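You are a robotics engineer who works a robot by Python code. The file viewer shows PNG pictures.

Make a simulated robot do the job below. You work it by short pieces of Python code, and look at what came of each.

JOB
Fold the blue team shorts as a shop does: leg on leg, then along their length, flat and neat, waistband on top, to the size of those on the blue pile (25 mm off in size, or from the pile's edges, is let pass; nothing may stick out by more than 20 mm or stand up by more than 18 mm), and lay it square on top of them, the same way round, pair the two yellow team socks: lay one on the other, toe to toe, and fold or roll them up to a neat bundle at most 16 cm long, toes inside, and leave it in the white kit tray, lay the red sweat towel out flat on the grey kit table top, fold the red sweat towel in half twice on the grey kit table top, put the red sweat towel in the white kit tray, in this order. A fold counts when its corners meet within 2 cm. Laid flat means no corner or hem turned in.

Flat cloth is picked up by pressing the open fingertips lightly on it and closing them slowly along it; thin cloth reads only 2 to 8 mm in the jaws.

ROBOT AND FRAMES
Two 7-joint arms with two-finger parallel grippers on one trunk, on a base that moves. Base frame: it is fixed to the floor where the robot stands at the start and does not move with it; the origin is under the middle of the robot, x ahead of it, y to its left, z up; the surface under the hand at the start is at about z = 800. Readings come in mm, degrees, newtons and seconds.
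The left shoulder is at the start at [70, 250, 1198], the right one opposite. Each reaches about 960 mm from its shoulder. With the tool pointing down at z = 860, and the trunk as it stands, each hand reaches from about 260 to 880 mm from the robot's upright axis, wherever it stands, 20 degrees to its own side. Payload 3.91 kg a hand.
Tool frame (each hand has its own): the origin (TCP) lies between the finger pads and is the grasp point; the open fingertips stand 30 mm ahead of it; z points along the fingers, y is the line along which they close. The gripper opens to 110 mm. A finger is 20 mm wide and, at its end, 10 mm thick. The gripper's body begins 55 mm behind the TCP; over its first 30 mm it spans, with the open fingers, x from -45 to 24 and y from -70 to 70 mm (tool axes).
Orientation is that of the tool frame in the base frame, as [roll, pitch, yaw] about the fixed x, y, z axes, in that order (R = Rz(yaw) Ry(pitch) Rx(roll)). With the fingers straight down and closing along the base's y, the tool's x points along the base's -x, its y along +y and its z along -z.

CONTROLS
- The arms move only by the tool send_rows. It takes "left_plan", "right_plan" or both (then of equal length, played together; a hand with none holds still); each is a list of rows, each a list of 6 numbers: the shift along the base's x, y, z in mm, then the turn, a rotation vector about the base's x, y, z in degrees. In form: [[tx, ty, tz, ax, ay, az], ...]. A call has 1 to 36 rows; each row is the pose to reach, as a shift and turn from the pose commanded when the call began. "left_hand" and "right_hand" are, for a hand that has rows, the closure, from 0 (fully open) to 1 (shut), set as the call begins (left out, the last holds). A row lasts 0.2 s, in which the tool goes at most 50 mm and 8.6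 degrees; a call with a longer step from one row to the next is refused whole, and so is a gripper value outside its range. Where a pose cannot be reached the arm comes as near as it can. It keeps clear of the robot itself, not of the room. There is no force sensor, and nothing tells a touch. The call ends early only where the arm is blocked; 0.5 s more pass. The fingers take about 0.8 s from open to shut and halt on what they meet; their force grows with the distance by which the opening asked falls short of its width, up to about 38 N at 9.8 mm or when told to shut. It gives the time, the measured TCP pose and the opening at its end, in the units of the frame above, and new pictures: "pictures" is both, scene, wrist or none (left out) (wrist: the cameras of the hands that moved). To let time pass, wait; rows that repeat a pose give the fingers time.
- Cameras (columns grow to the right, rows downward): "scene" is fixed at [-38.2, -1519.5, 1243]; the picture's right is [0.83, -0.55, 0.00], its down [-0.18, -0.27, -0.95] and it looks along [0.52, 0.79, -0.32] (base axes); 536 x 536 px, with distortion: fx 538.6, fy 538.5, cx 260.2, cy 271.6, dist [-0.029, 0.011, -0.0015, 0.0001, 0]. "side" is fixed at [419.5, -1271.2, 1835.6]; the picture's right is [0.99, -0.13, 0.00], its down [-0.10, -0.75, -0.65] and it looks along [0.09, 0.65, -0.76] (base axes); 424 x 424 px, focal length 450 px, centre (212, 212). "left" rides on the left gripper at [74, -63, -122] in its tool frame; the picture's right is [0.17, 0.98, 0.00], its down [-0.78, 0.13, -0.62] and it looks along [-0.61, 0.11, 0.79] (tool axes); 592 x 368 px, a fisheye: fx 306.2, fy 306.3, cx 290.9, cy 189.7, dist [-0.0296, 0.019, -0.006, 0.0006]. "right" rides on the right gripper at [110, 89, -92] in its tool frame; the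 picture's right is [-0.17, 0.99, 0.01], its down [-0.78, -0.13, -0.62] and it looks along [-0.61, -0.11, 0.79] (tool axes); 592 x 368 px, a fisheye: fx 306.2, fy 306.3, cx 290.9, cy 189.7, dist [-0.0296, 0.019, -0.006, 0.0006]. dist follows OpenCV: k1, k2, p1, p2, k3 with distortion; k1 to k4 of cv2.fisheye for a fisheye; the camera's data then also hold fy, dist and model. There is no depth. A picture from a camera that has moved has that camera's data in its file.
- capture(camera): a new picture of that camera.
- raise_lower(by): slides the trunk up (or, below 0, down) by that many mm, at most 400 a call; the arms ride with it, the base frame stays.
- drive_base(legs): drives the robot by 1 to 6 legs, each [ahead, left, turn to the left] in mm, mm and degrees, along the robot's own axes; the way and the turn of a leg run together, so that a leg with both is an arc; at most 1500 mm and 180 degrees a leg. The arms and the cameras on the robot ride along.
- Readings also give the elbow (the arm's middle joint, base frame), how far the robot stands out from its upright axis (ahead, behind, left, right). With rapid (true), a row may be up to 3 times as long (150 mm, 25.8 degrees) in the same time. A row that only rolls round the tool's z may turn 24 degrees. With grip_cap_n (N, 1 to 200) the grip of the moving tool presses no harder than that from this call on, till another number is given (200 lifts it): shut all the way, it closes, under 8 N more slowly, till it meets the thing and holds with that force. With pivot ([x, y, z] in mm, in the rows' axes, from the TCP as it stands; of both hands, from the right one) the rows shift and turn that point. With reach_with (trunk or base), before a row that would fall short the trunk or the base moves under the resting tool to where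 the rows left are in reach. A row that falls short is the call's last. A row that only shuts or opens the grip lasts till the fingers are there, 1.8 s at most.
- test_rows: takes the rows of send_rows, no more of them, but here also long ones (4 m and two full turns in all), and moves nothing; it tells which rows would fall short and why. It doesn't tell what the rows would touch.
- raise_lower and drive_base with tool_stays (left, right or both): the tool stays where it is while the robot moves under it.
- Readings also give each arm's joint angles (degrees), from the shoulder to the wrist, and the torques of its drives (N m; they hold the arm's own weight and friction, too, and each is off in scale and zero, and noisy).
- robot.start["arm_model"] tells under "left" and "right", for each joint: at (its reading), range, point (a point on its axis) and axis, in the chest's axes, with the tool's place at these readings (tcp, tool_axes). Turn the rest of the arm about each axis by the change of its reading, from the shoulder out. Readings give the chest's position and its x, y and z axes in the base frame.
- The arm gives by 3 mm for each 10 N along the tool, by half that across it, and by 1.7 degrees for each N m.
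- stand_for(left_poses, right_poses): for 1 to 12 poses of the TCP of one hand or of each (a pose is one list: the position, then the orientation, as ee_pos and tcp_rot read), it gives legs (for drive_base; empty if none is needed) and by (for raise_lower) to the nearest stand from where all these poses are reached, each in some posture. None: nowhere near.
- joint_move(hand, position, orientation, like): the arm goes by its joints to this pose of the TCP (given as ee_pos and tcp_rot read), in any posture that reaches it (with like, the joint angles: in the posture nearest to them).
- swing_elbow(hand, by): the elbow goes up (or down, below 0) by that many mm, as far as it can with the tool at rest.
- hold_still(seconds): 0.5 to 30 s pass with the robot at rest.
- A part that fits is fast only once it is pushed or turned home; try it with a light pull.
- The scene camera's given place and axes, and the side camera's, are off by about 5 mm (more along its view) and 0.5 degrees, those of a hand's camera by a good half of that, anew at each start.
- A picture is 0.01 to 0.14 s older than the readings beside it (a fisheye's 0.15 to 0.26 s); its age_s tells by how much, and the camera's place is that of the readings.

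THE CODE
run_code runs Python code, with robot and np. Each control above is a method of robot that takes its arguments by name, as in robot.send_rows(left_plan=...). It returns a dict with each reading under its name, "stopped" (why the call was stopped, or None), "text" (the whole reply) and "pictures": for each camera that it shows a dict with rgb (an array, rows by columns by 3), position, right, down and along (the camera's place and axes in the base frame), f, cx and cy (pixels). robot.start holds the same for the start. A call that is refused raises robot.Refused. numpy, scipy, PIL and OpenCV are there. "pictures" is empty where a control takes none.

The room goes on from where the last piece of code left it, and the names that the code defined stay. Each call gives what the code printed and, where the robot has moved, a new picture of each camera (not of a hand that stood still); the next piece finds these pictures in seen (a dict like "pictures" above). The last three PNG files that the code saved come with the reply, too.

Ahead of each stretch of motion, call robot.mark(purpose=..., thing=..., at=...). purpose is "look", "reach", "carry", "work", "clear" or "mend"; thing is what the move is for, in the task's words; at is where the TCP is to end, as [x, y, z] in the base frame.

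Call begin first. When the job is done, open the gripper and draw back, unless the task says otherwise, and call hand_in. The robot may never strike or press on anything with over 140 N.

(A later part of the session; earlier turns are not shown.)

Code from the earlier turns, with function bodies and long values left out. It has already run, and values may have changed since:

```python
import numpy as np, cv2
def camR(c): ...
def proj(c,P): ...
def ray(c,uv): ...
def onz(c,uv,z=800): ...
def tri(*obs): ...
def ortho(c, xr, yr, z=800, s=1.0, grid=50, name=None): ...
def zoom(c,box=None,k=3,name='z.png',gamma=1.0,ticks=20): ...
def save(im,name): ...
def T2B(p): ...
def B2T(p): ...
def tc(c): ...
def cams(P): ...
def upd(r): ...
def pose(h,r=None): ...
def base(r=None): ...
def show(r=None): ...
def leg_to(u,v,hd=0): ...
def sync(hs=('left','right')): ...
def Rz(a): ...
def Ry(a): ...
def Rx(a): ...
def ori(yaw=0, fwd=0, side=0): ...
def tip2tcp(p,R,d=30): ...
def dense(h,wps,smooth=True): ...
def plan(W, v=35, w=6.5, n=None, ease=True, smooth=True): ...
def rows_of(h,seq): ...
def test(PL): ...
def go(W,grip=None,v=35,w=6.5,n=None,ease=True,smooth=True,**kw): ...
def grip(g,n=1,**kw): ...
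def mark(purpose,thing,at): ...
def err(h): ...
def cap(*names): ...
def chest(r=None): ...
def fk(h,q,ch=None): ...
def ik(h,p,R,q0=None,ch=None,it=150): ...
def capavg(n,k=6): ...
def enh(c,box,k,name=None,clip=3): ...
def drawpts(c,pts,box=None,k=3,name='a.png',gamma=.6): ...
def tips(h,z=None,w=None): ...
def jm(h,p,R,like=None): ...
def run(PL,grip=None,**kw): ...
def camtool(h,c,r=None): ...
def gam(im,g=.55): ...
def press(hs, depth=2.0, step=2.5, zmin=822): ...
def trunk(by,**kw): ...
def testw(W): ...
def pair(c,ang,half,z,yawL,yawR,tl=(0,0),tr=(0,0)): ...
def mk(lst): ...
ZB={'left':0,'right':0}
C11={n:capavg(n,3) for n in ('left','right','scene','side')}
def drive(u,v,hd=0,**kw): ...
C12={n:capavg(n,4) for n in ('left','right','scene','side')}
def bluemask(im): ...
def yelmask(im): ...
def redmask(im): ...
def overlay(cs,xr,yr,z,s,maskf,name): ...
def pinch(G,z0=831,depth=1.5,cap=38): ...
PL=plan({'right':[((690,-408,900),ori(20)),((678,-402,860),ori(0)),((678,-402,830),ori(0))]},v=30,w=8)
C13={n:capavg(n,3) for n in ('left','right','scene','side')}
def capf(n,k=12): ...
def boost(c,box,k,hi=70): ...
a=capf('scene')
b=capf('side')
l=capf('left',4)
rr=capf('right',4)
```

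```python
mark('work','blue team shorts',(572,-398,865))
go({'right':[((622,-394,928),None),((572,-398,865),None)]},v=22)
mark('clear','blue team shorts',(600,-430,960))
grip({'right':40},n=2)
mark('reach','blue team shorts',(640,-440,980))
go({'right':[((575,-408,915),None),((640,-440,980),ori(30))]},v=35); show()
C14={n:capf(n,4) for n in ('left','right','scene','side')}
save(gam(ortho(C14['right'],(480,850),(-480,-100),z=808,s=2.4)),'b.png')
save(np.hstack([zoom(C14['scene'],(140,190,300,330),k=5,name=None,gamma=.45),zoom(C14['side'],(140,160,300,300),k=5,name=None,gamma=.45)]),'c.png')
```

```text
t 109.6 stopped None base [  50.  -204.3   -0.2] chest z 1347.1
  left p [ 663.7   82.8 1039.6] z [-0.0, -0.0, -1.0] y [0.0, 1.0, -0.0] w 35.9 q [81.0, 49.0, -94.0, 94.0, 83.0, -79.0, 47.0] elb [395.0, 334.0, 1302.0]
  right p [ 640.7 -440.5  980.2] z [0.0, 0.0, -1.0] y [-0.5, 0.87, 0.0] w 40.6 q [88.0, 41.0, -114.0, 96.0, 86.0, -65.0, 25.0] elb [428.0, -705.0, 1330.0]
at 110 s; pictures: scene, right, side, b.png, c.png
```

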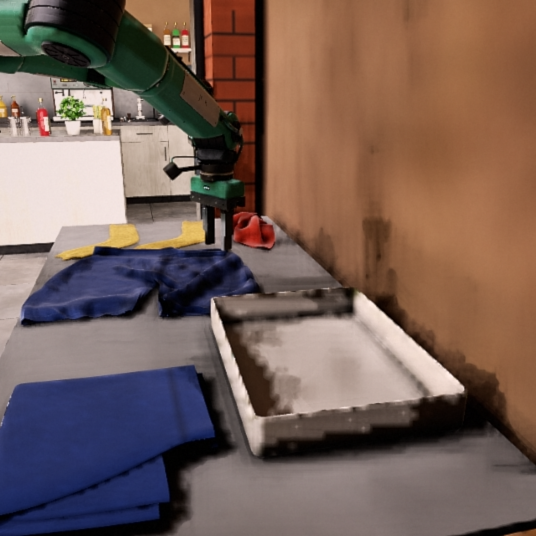

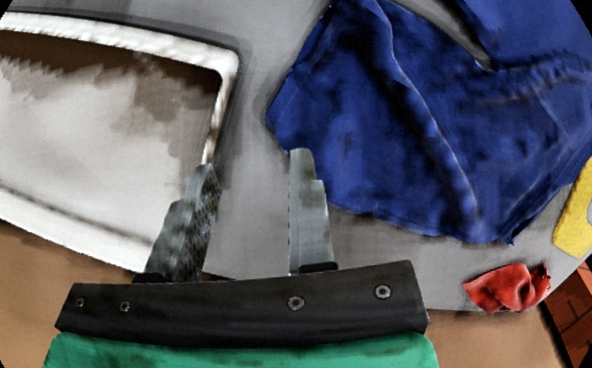

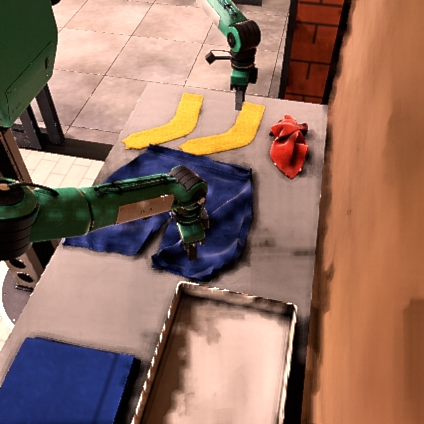

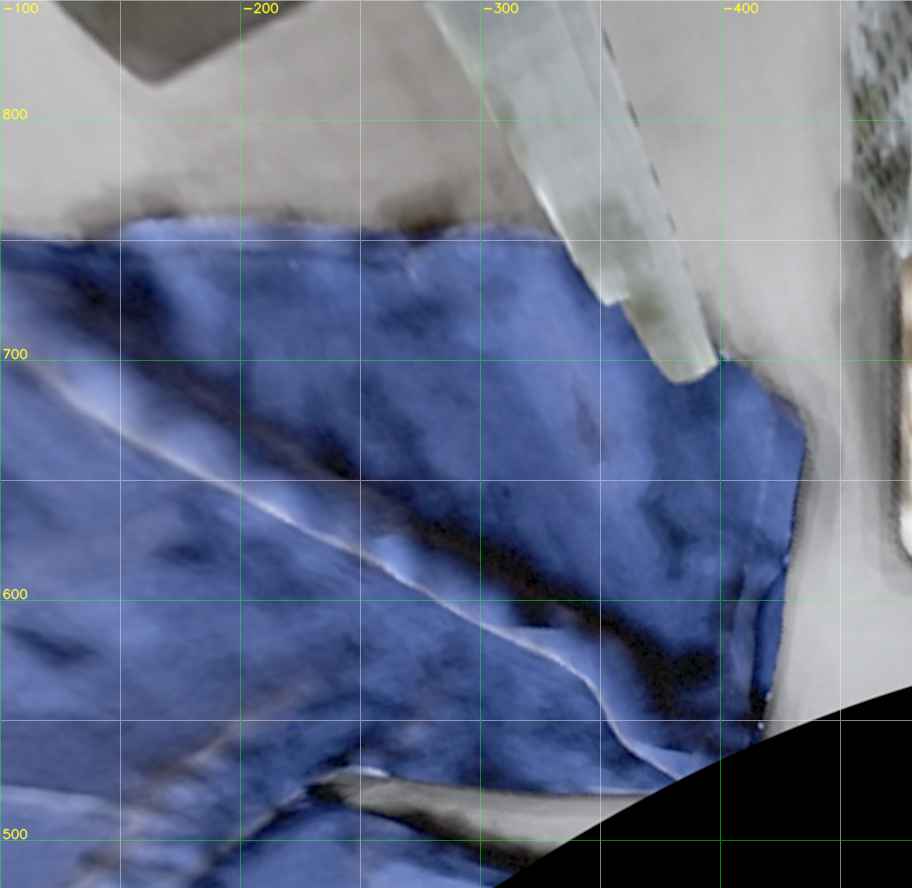

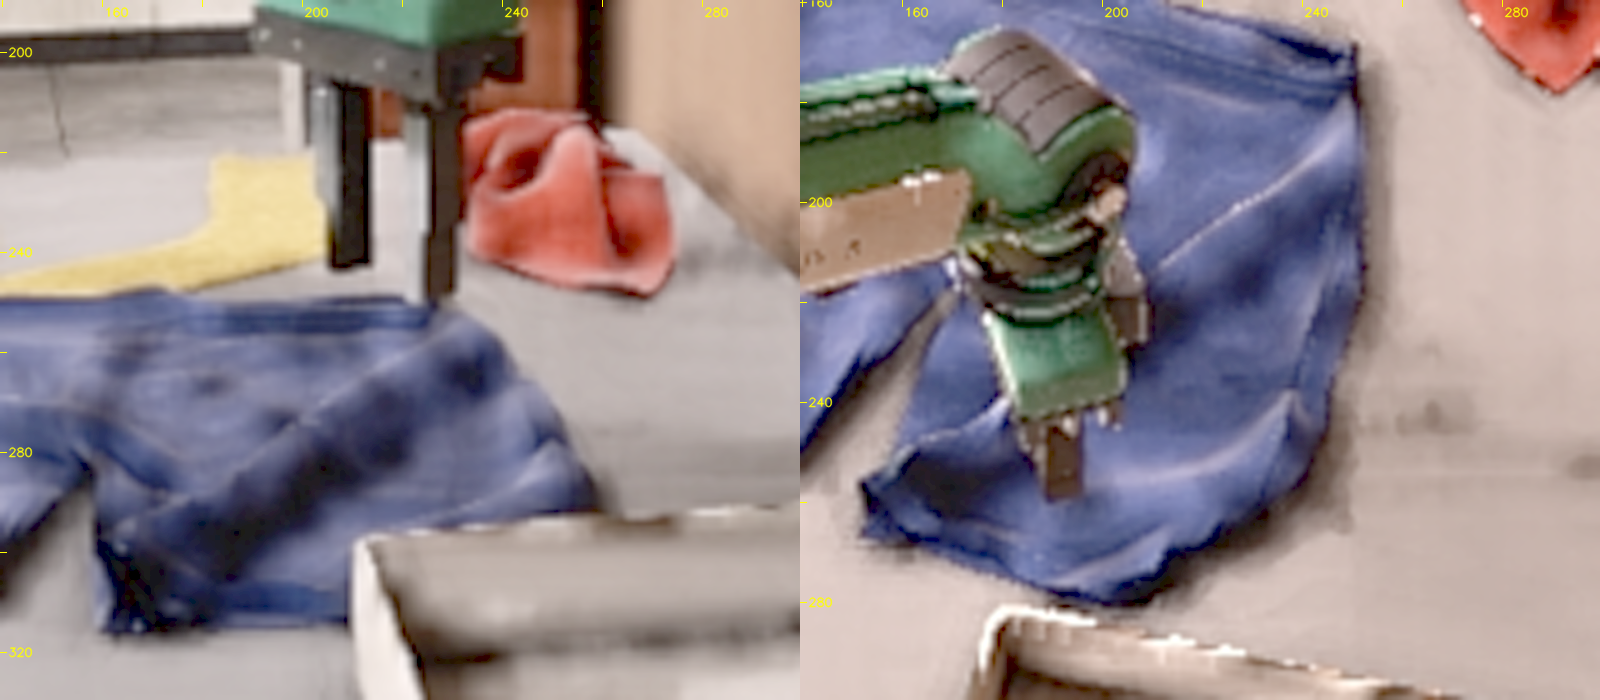

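```python
mark('reach','blue team shorts',(682,-411,830))
PL=plan({'right':[((678,-415,890),ori(53)),((682,-411,850),ori(53)),((682,-411,830),ori(53))]},v=25,w=8); test(PL); run(PL,{'right':56}); print(err('right'))
mark('work','blue team shorts',(682,-411,830))
pinch(['right'])
mark('work','blue team shorts',(795,-392,850))
PL=plan({'right':[((700,-412,858),ori(58)),((795,-392,850),ori(88))]},v=22); test(PL); run(PL); show()
C15={n:capf(n,3) for n in ('left','right','scene','side')}
save(gam(ortho(C15['side'],(200,900),(-600,150),z=806,s=1.4)),'a.png')
zoom(C15['scene'],(0,200,330,400),k=4,name='b.png',gamma=.5)
```

```text
8 rows: every row is in reach
[1.1 0.7 2.4]
press {'right': (np.float64(829.9999999999999), array([1.1, 0.7, 2.4]))}
held {'right': 5.9} {'right': array([1.6, 0.7, 3. ])}
8 rows: every row is in reach
t 120.4 stopped None base [  50.  -204.3   -0.2] chest z 1348.6
  left p [ 663.6   83.5 1039.3] z [-0.0, -0.0, -1.0] y [-0.0, 1.0, -0.0] w 35.9 q [81.0, 49.0, -94.0, 94.0, 83.0, -79.0, 47.0] elb [395.0, 333.0, 1303.0]
  right p [ 796.2 -392.8  849.6] z [0.0, -0.0, -1.0] y [-1.0, 0.04, -0.0] w 4.7 q [71.0, 12.0, -108.0, 38.0, 95.0, -62.0, -61.0] elb [488.0, -522.0, 1215.0]
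at 120 s; pictures: scene, right, side, a.png, b.png
```

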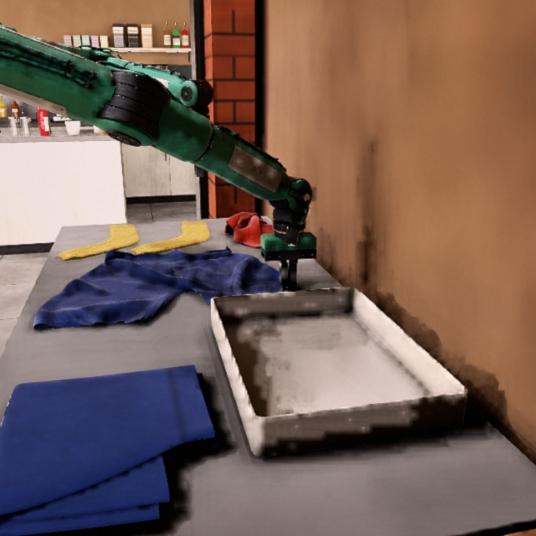

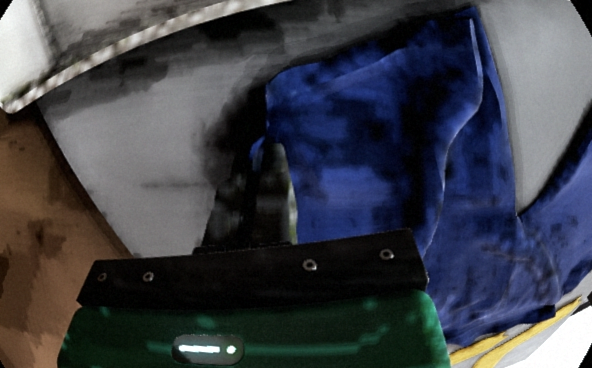

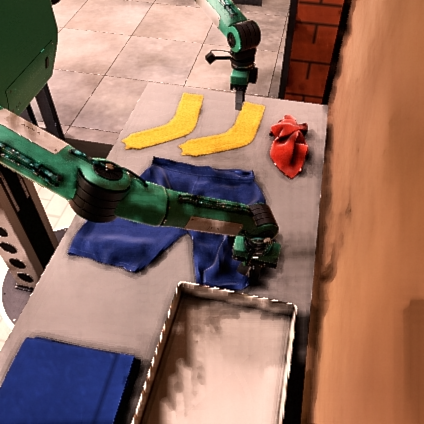

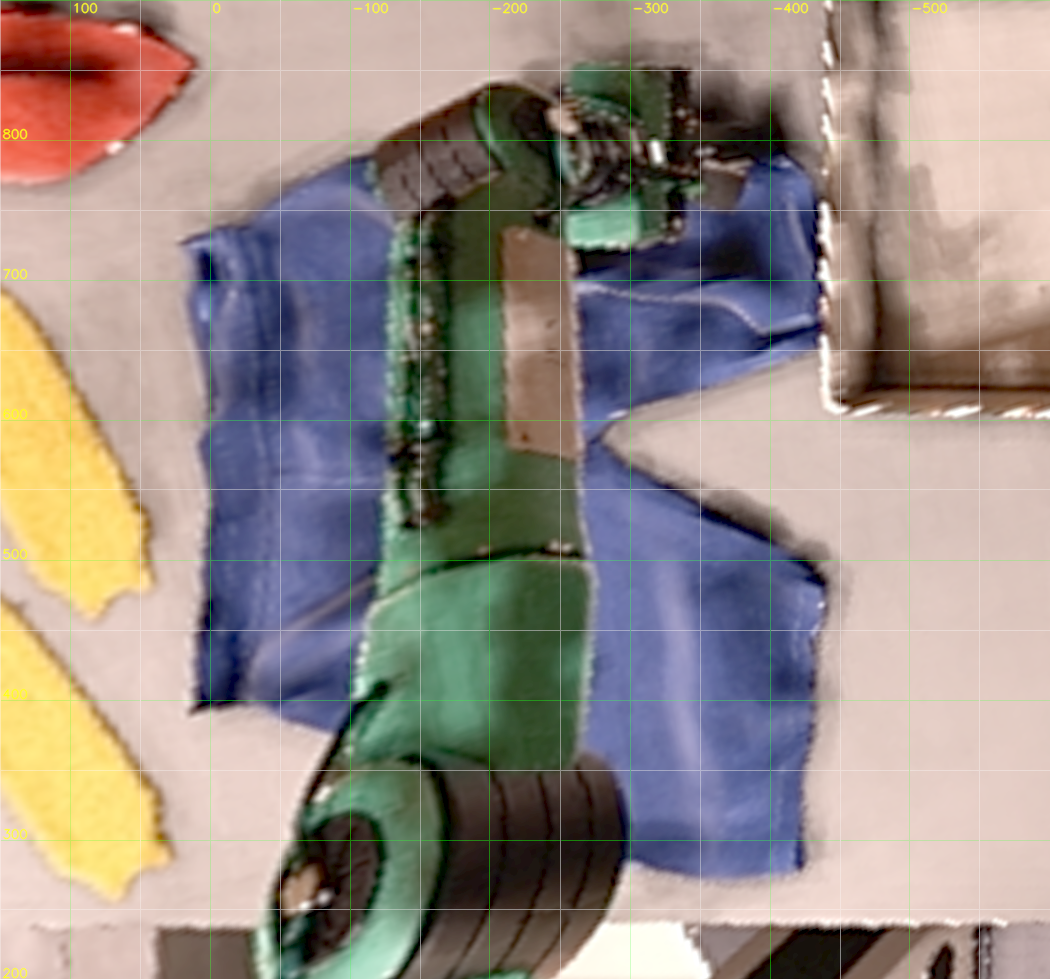

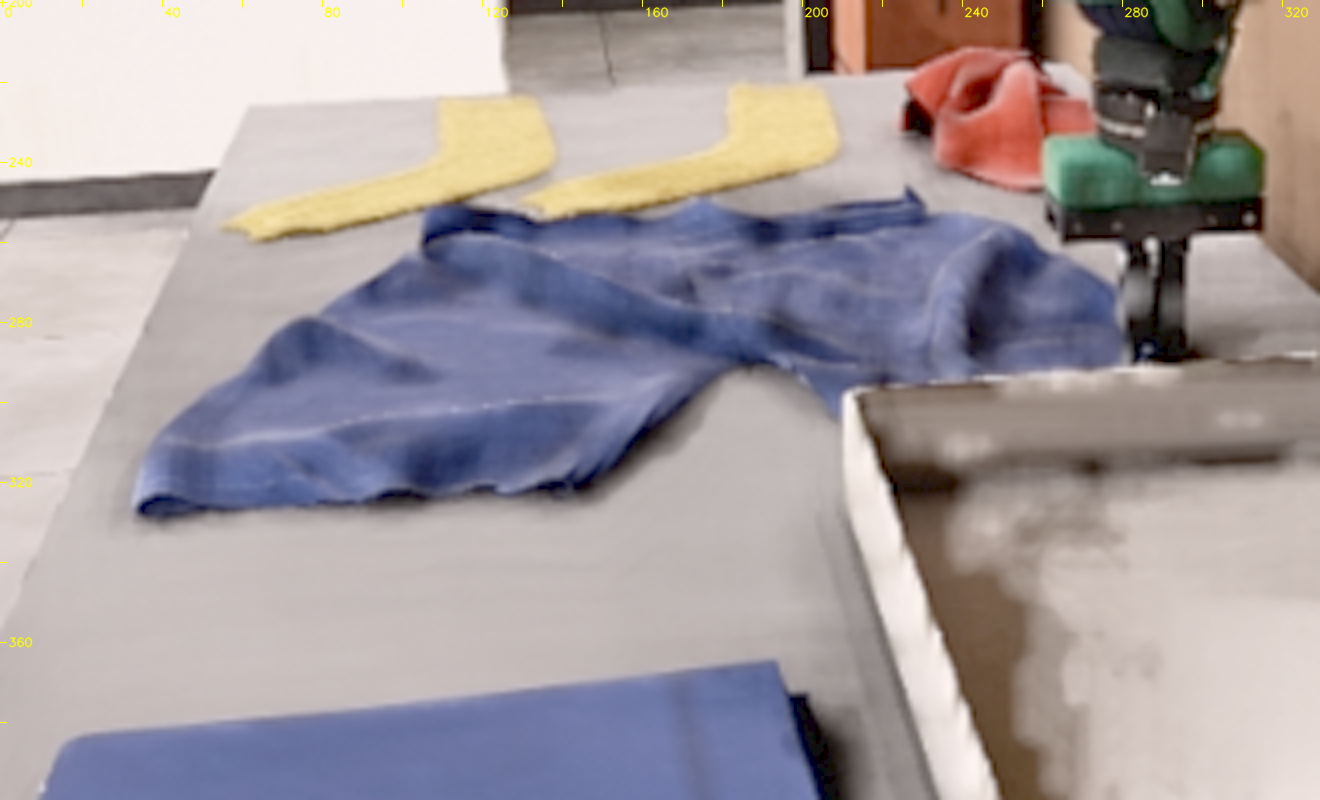

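```python
zoom(C15['right'],(220,0,592,340),k=3,name='a.png',gamma=.42)
zoom(C15['left'],(0,0,330,200),k=3.5,name='b.png',gamma=.5)
zoom(C15['side'],(170,200,290,300),k=8,name='c.png',gamma=.45)
```

```text
at 120 s; pictures: a.png, b.png, c.png
```

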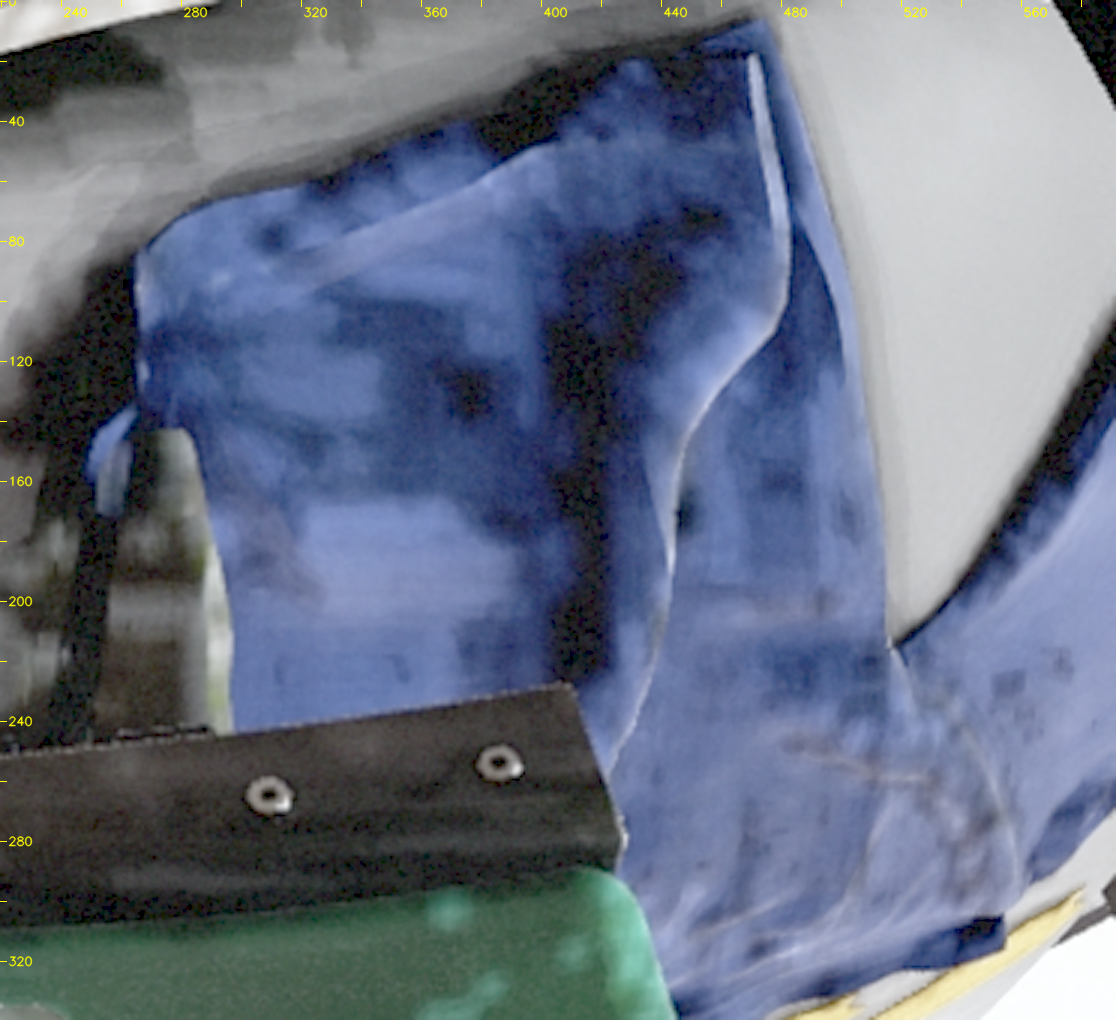

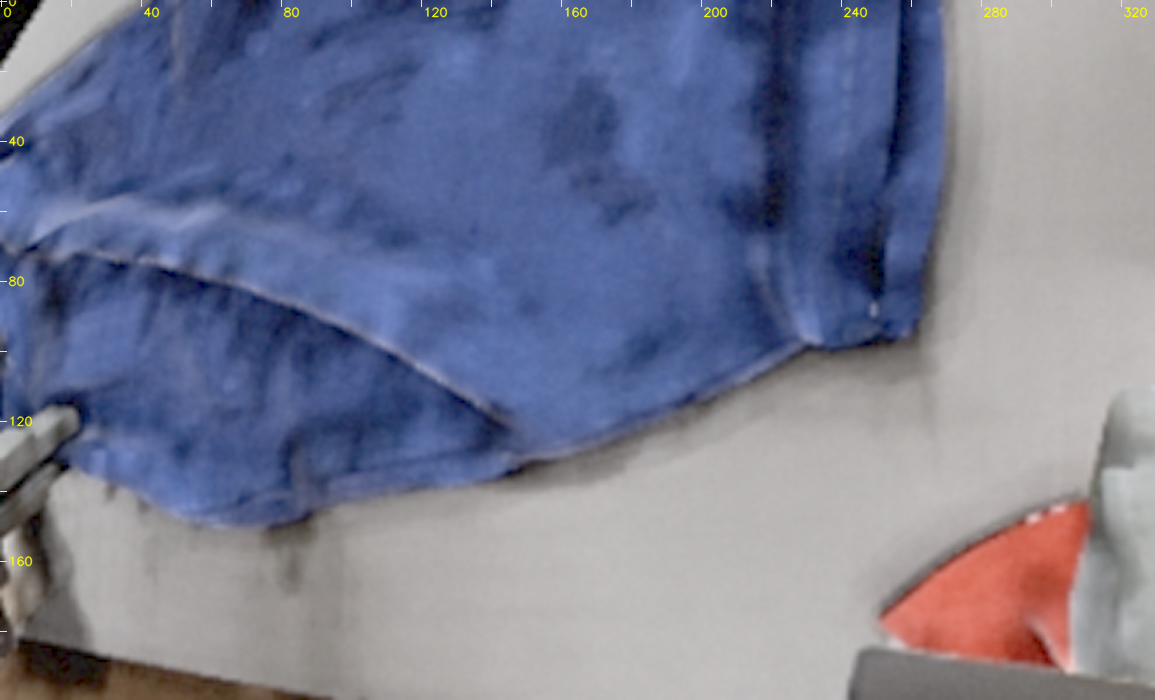

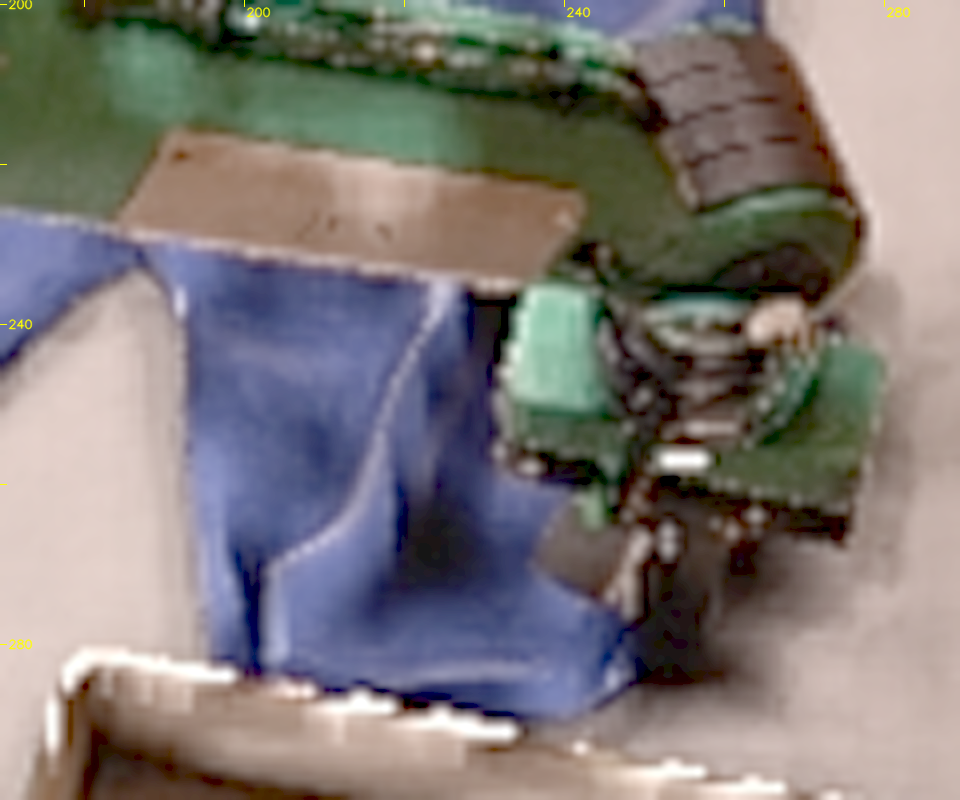

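```python
mark('mend','blue team shorts',(790,-392,838))
go({'right':[((792,-392,838),None)]})
grip({'right':44},n=2)
go({'right':[((800,-394,880),None),((815,-440,945),ori(75))]},v=30); show()
C16={n:capf(n,4) for n in ('left','right','scene','side')}
save(gam(ortho(C16['right'],(560,900),(-500,-150),z=808,s=2.6),.5),'b.png')
zoom(C16['right'],(220,0,592,300),k=3,name='a.png',gamma=.42)
```

```text
t 123.4 stopped None base [  50.  -204.3   -0.2] chest z 1348.9
  left p [ 663.7   83.1 1039.4] z [-0.0, -0.0, -1.0] y [-0.0, 1.0, -0.0] w 35.9 q [81.0, 49.0, -94.0, 94.0, 83.0, -79.0, 47.0] elb [395.0, 333.0, 1303.0]
  right p [ 815.7 -440.3  945.3] z [-0.0, -0.0, -1.0] y [-0.96, 0.26, 0.0] w 43.7 q [79.0, 20.0, -107.0, 46.0, 97.0, -68.0, -49.0] elb [492.0, -574.0, 1273.0]
at 123 s; pictures: scene, right, side, b.png, a.png
```

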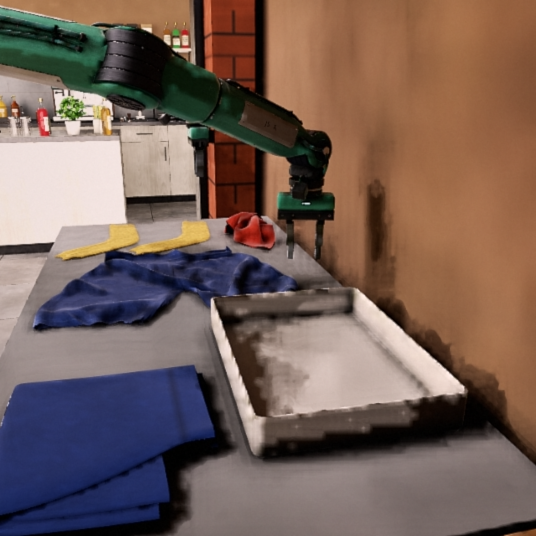

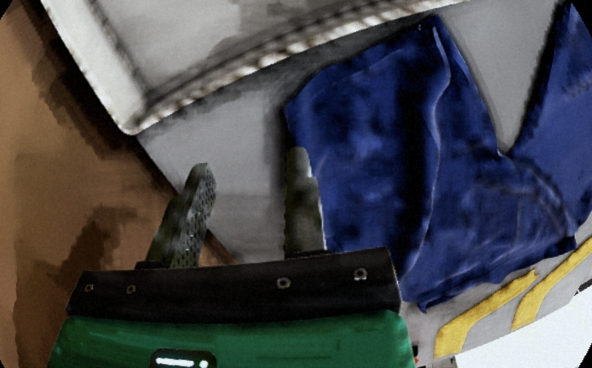

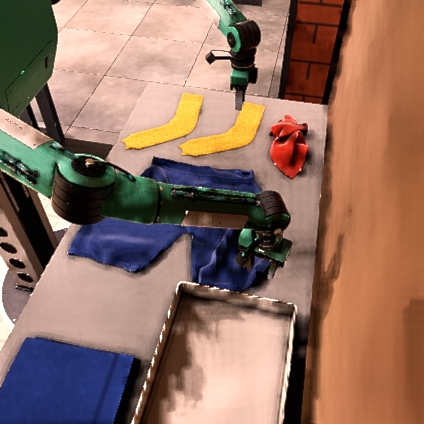

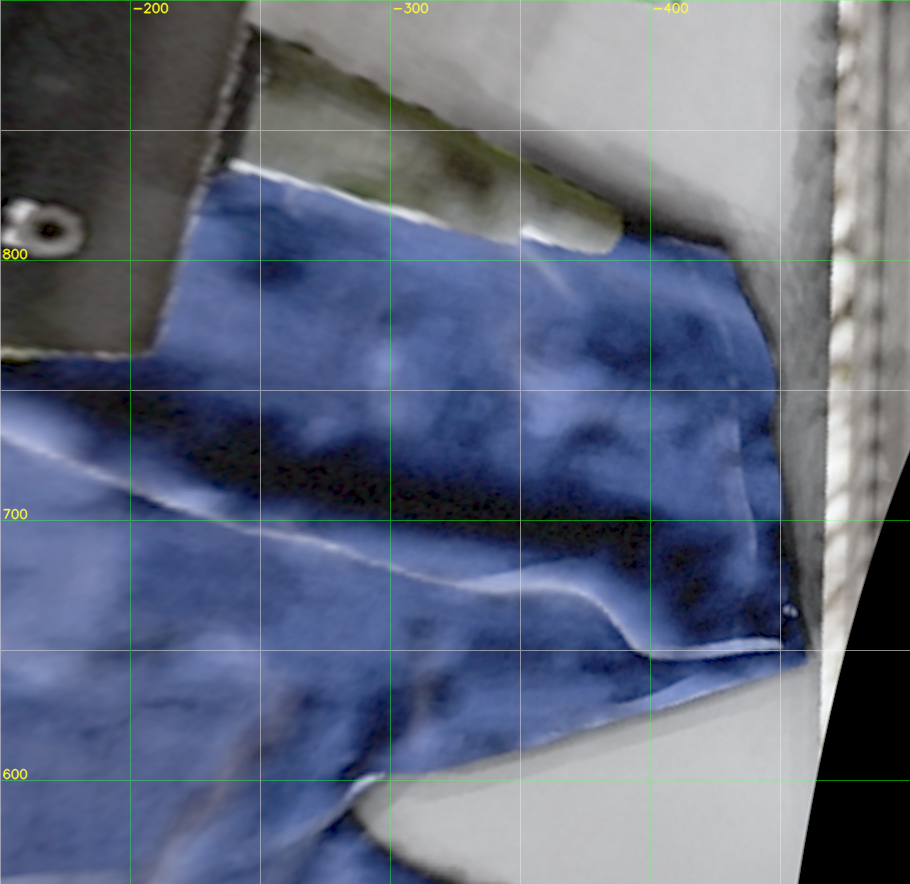

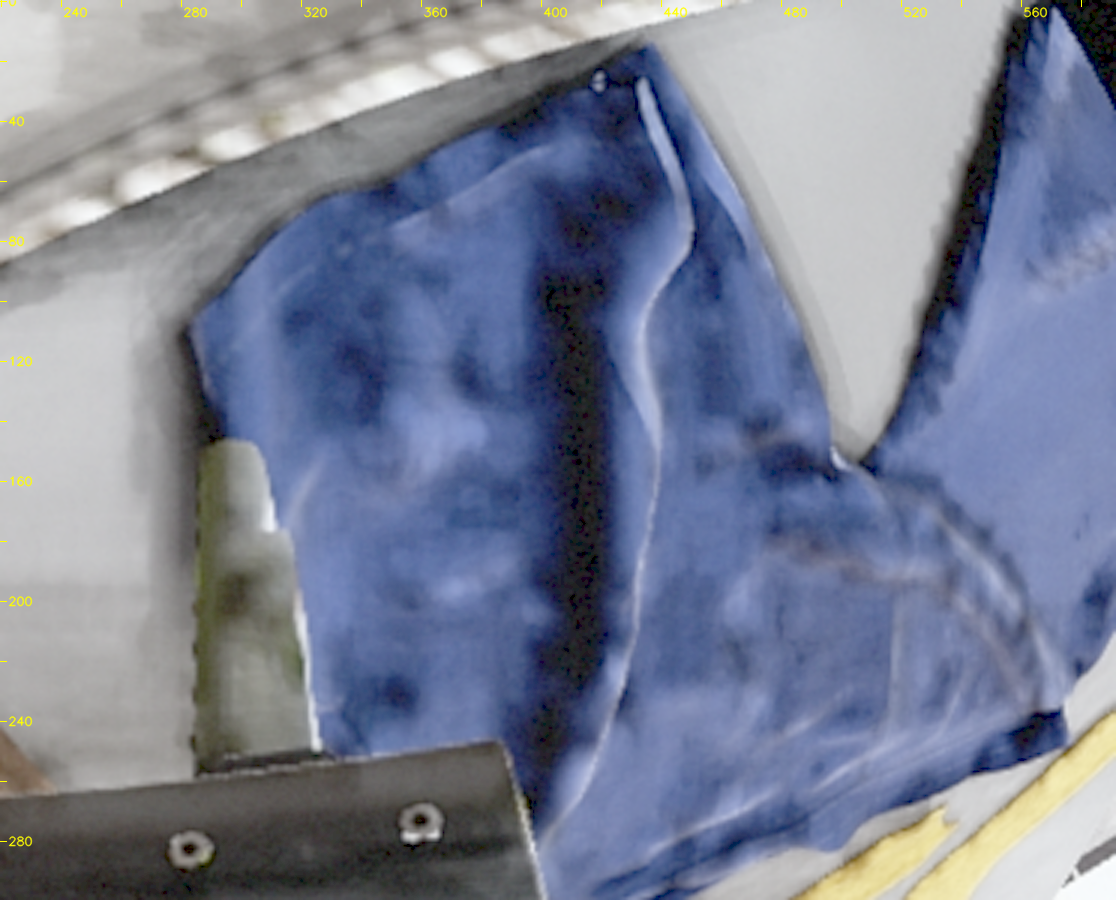

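```python
zoom(C16['left'],(0,60,160,200),k=6,name='a.png',gamma=.5)
save(np.hstack([zoom(C16['scene'],(220,230,330,320),k=7,name=None,gamma=.45),zoom(C16['side'],(200,215,310,305),k=7,name=None,gamma=.45)]),'c.png')
for z in (805,815,825,835):
    p=onz(C16['right'],[(283,108)],z); print(p,proj(C16['left'],p),proj(C16['side'],p),proj(C16['scene'],p))
```

```text
[[ 803.8 -427.9  805. ]] [[ 10.1 123.3]] [[252.9 291.4]] [[295.1 307.8]]
[[ 801.9 -431.5  815. ]] [[  5.2 125. ]] [[252.2 290.5]] [[294.8 304.1]]
[[ 799.9 -435.1  825. ]] [[  0.3 126.8]] [[251.5 289.5]] [[294.5 300.4]]
[[ 797.9 -438.8  835. ]] [[ -4.7 128.6]] [[250.7 288.5]] [[294.2 296.6]]
at 123 s; pictures: a.png, c.png
```

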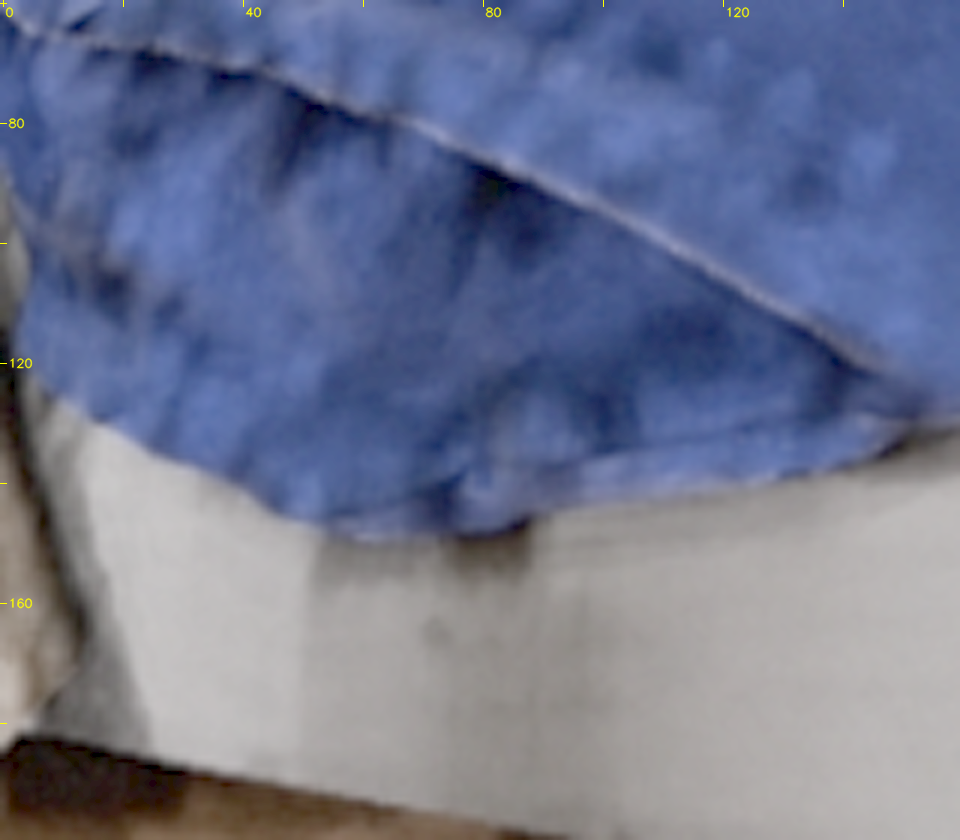

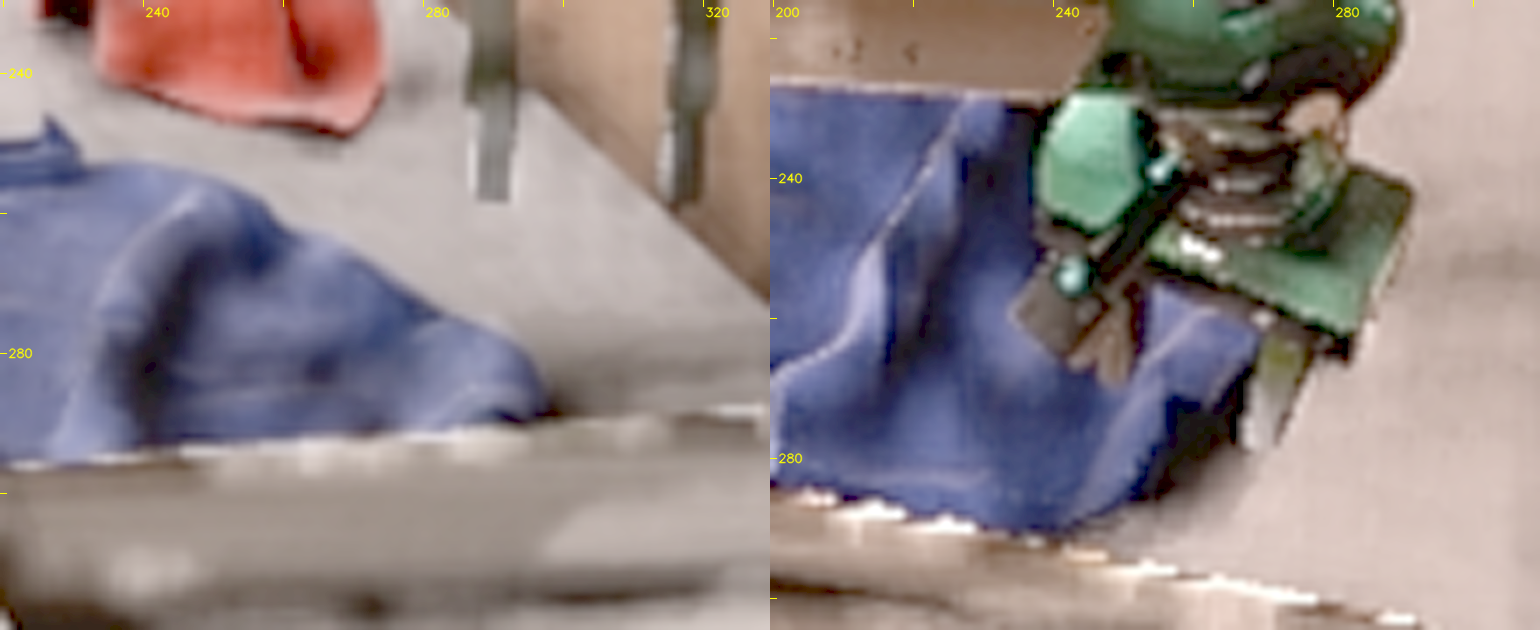

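```python
mark('mend','blue team shorts',(793,-398,841))
PL=plan({'right':[((795,-402,890),ori(85)),((793,-398,841),ori(85))]},v=25); test(PL); run(PL,{'right':52}); print(err('right'))
r=grip({'right':0},n=5,grip_cap_n=38); print(r['right_gripper_width'])
if r['right_gripper_width']>1:
    go({'right':[((785,-396,900),None),((745,-390,990),None)]},v=25)
show()
C17={n:capf(n,6) for n in ('left','right','scene','side')}
save(np.hstack([boost(C17['scene'],(170,200,330,330),5,120),boost(C17['side'],(160,175,320,305),5,120)]),'a.png')
```

```text
7 rows: every row is in reach
[ 0.6 -0.7 -0.7]
5.1
t 128.9 stopped None base [  50.  -204.3   -0.2] chest z 1349.1
  left p [ 663.8   83.3 1039.3] z [-0.0, -0.0, -1.0] y [0.0, 1.0, -0.0] w 35.9 q [81.0, 49.0, -94.0, 94.0, 83.0, -79.0, 47.0] elb [395.0, 333.0, 1303.0]
  right p [ 745.3 -390.7  990.3] z [-0.0, 0.0, -1.0] y [-1.0, 0.09, 0.0] w 4.7 q [86.0, 27.0, -109.0, 72.0, 93.0, -69.0, -40.0] elb [481.0, -620.0, 1316.0]
at 129 s; pictures: scene, right, side, a.png
```

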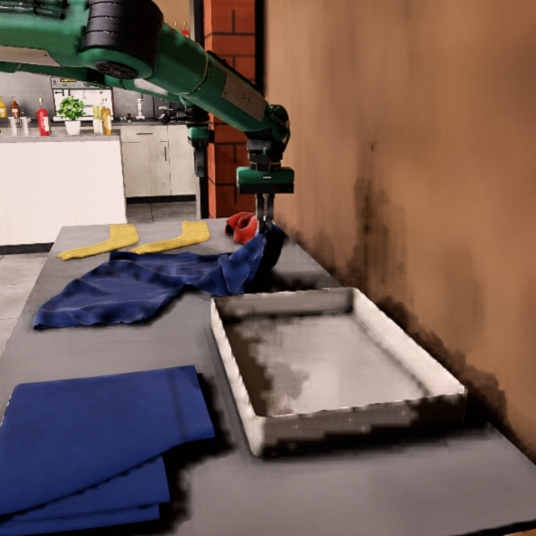

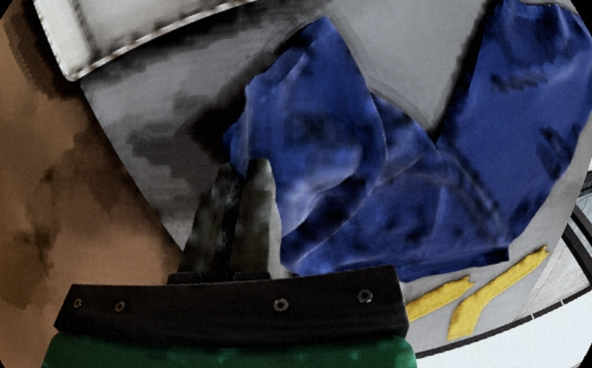

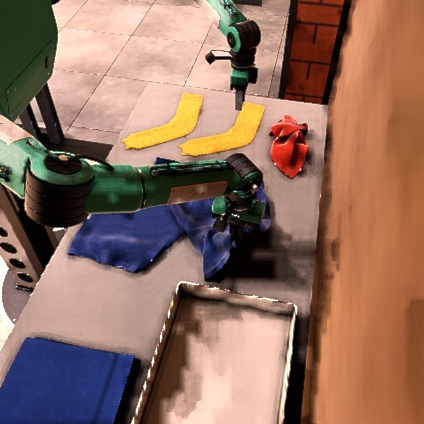

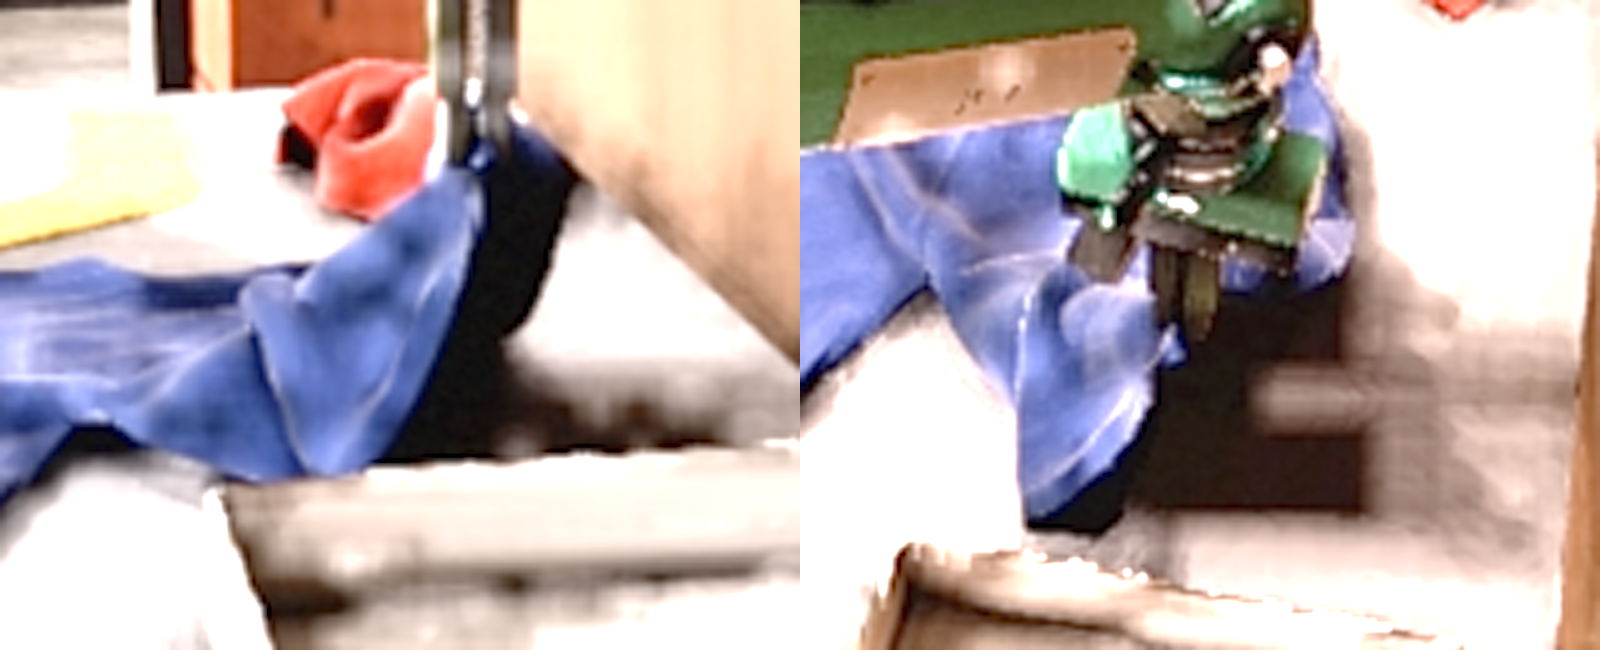

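```python
a=capf('scene',16)
save(np.hstack([boost(a,(205,205,305,305),8,60),boost(C17['side'],(190,205,290,305),8,60)]),'a.png')
zoom(C17['right'],(190,0,470,290),k=3.6,name='b.png',gamma=.42)
zoom(C17['left'],(0,0,260,220),k=4,name='c.png',gamma=.5)
```

```text
at 129 s; pictures: a.png, b.png, c.png
```

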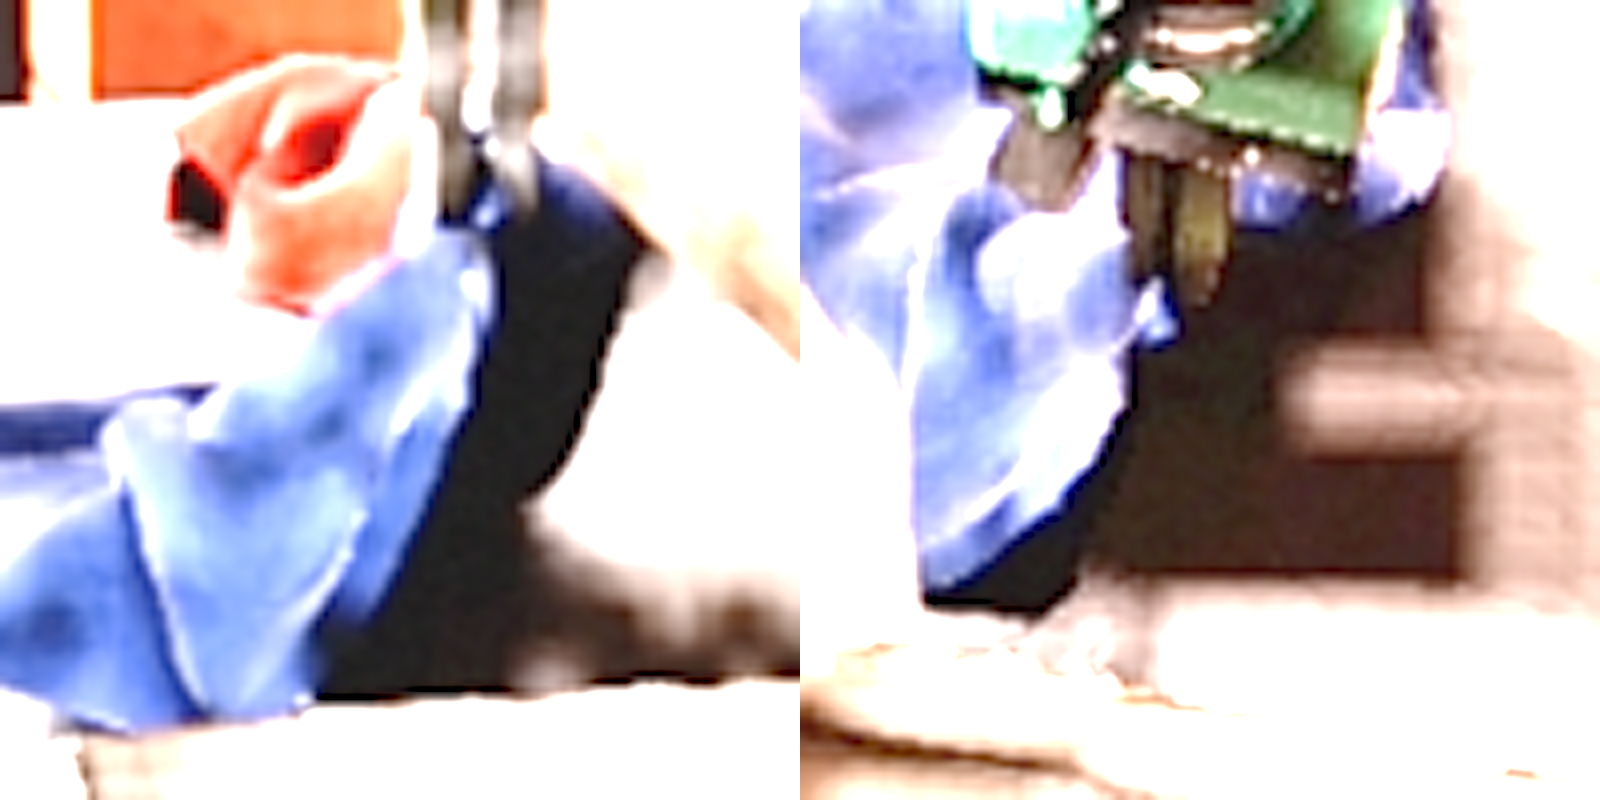

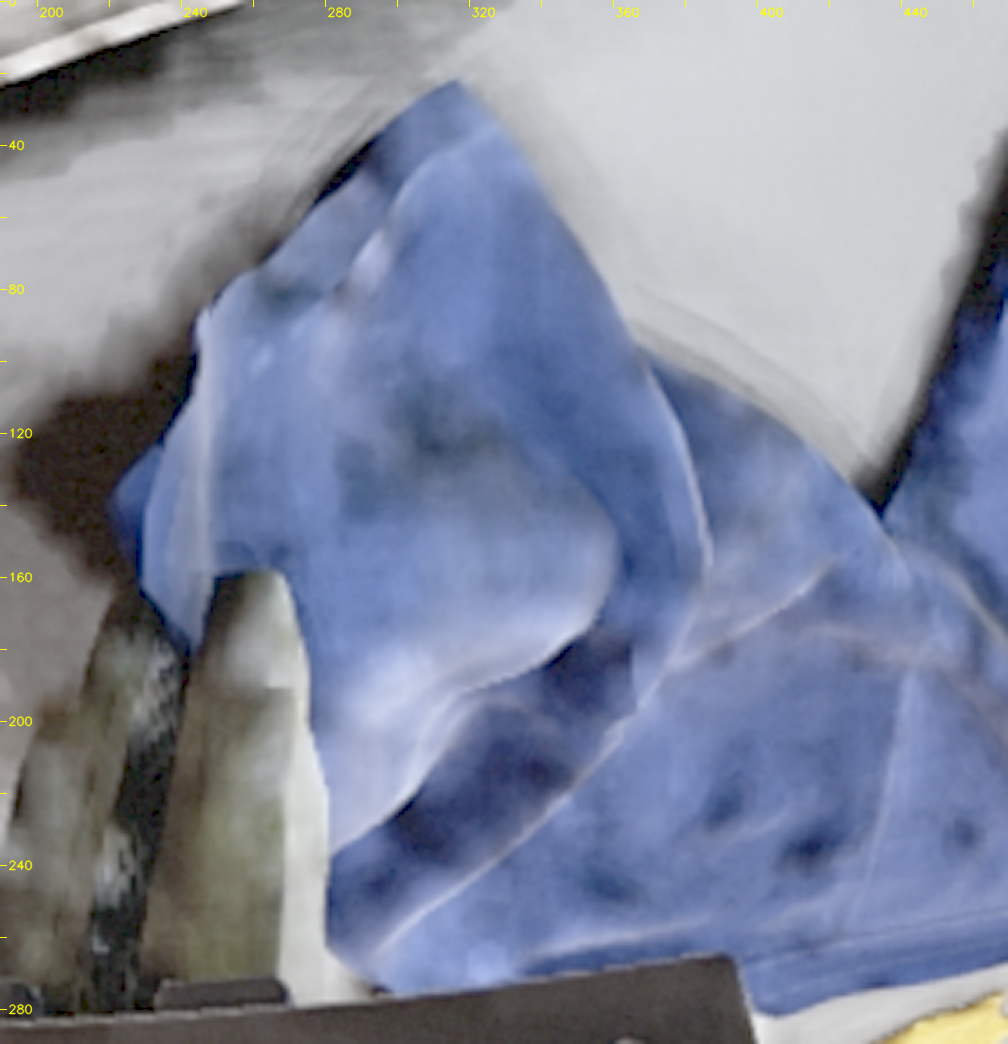

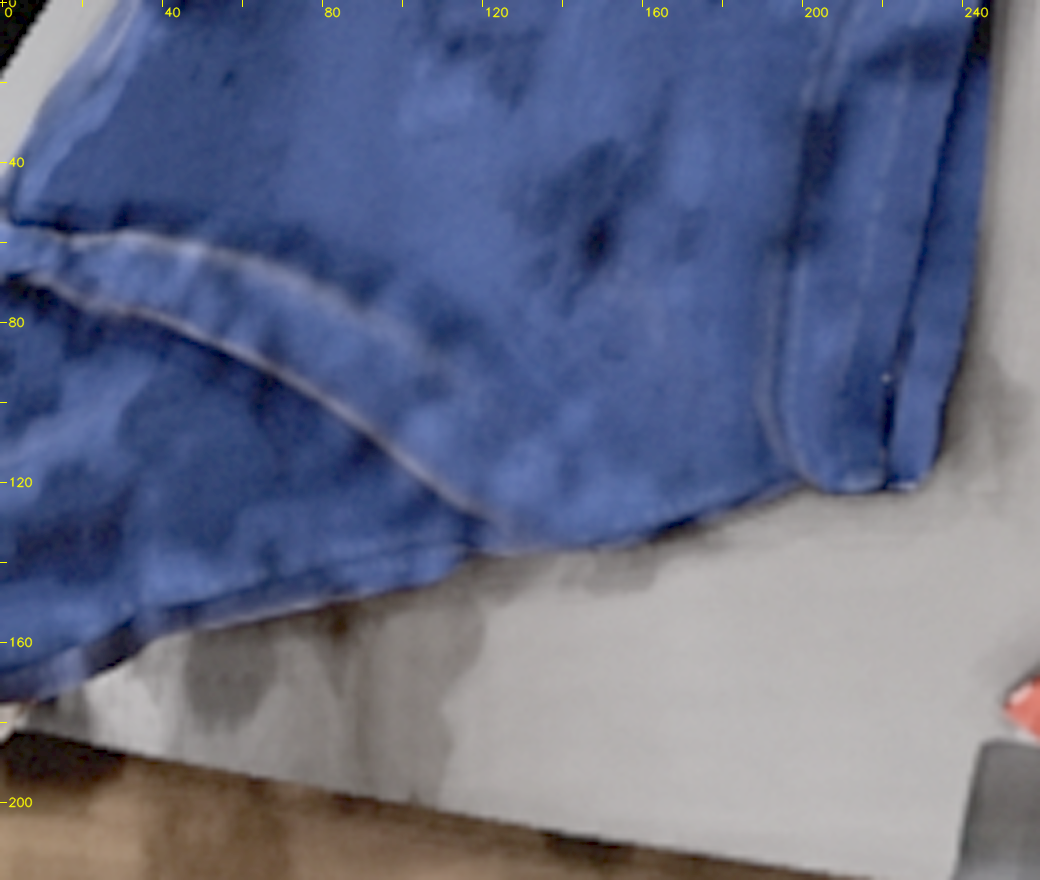

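```python
mark('reach','blue team shorts',(385,25,960))
PL=plan({'left':[((500,60,1020),ori(20)),((385,35,965),ori(30))],'right':[((775,-393,930),None),((792,-395,862),None)]},v=35); test(PL); run(PL); show()
C18={n:capf(n,3) for n in ('left','right','scene','side')}
save(gam(ortho(C18['left'],(250,750),(-350,120),z=808,s=2),.5),'b.png')
```

```text
10 rows: every row is in reach
t 131.9 stopped None base [  50.  -204.3   -0.2] chest z 1349.0
  left p [384.5  34.4 965.6] z [0.0, -0.0, -1.0] y [-0.5, 0.86, -0.0] w 35.9 q [65.0, 61.0, -102.0, 136.0, 55.0, -76.0, 112.0] elb [311.0, 385.0, 1254.0]
  right p [ 792.7 -395.7  862.2] z [-0.0, 0.0, -1.0] y [-1.0, 0.09, 0.0] w 4.7 q [72.0, 14.0, -107.0, 41.0, 95.0, -63.0, -57.0] elb [489.0, -535.0, 1223.0]
at 132 s; pictures: scene, right, left, side, b.png
```

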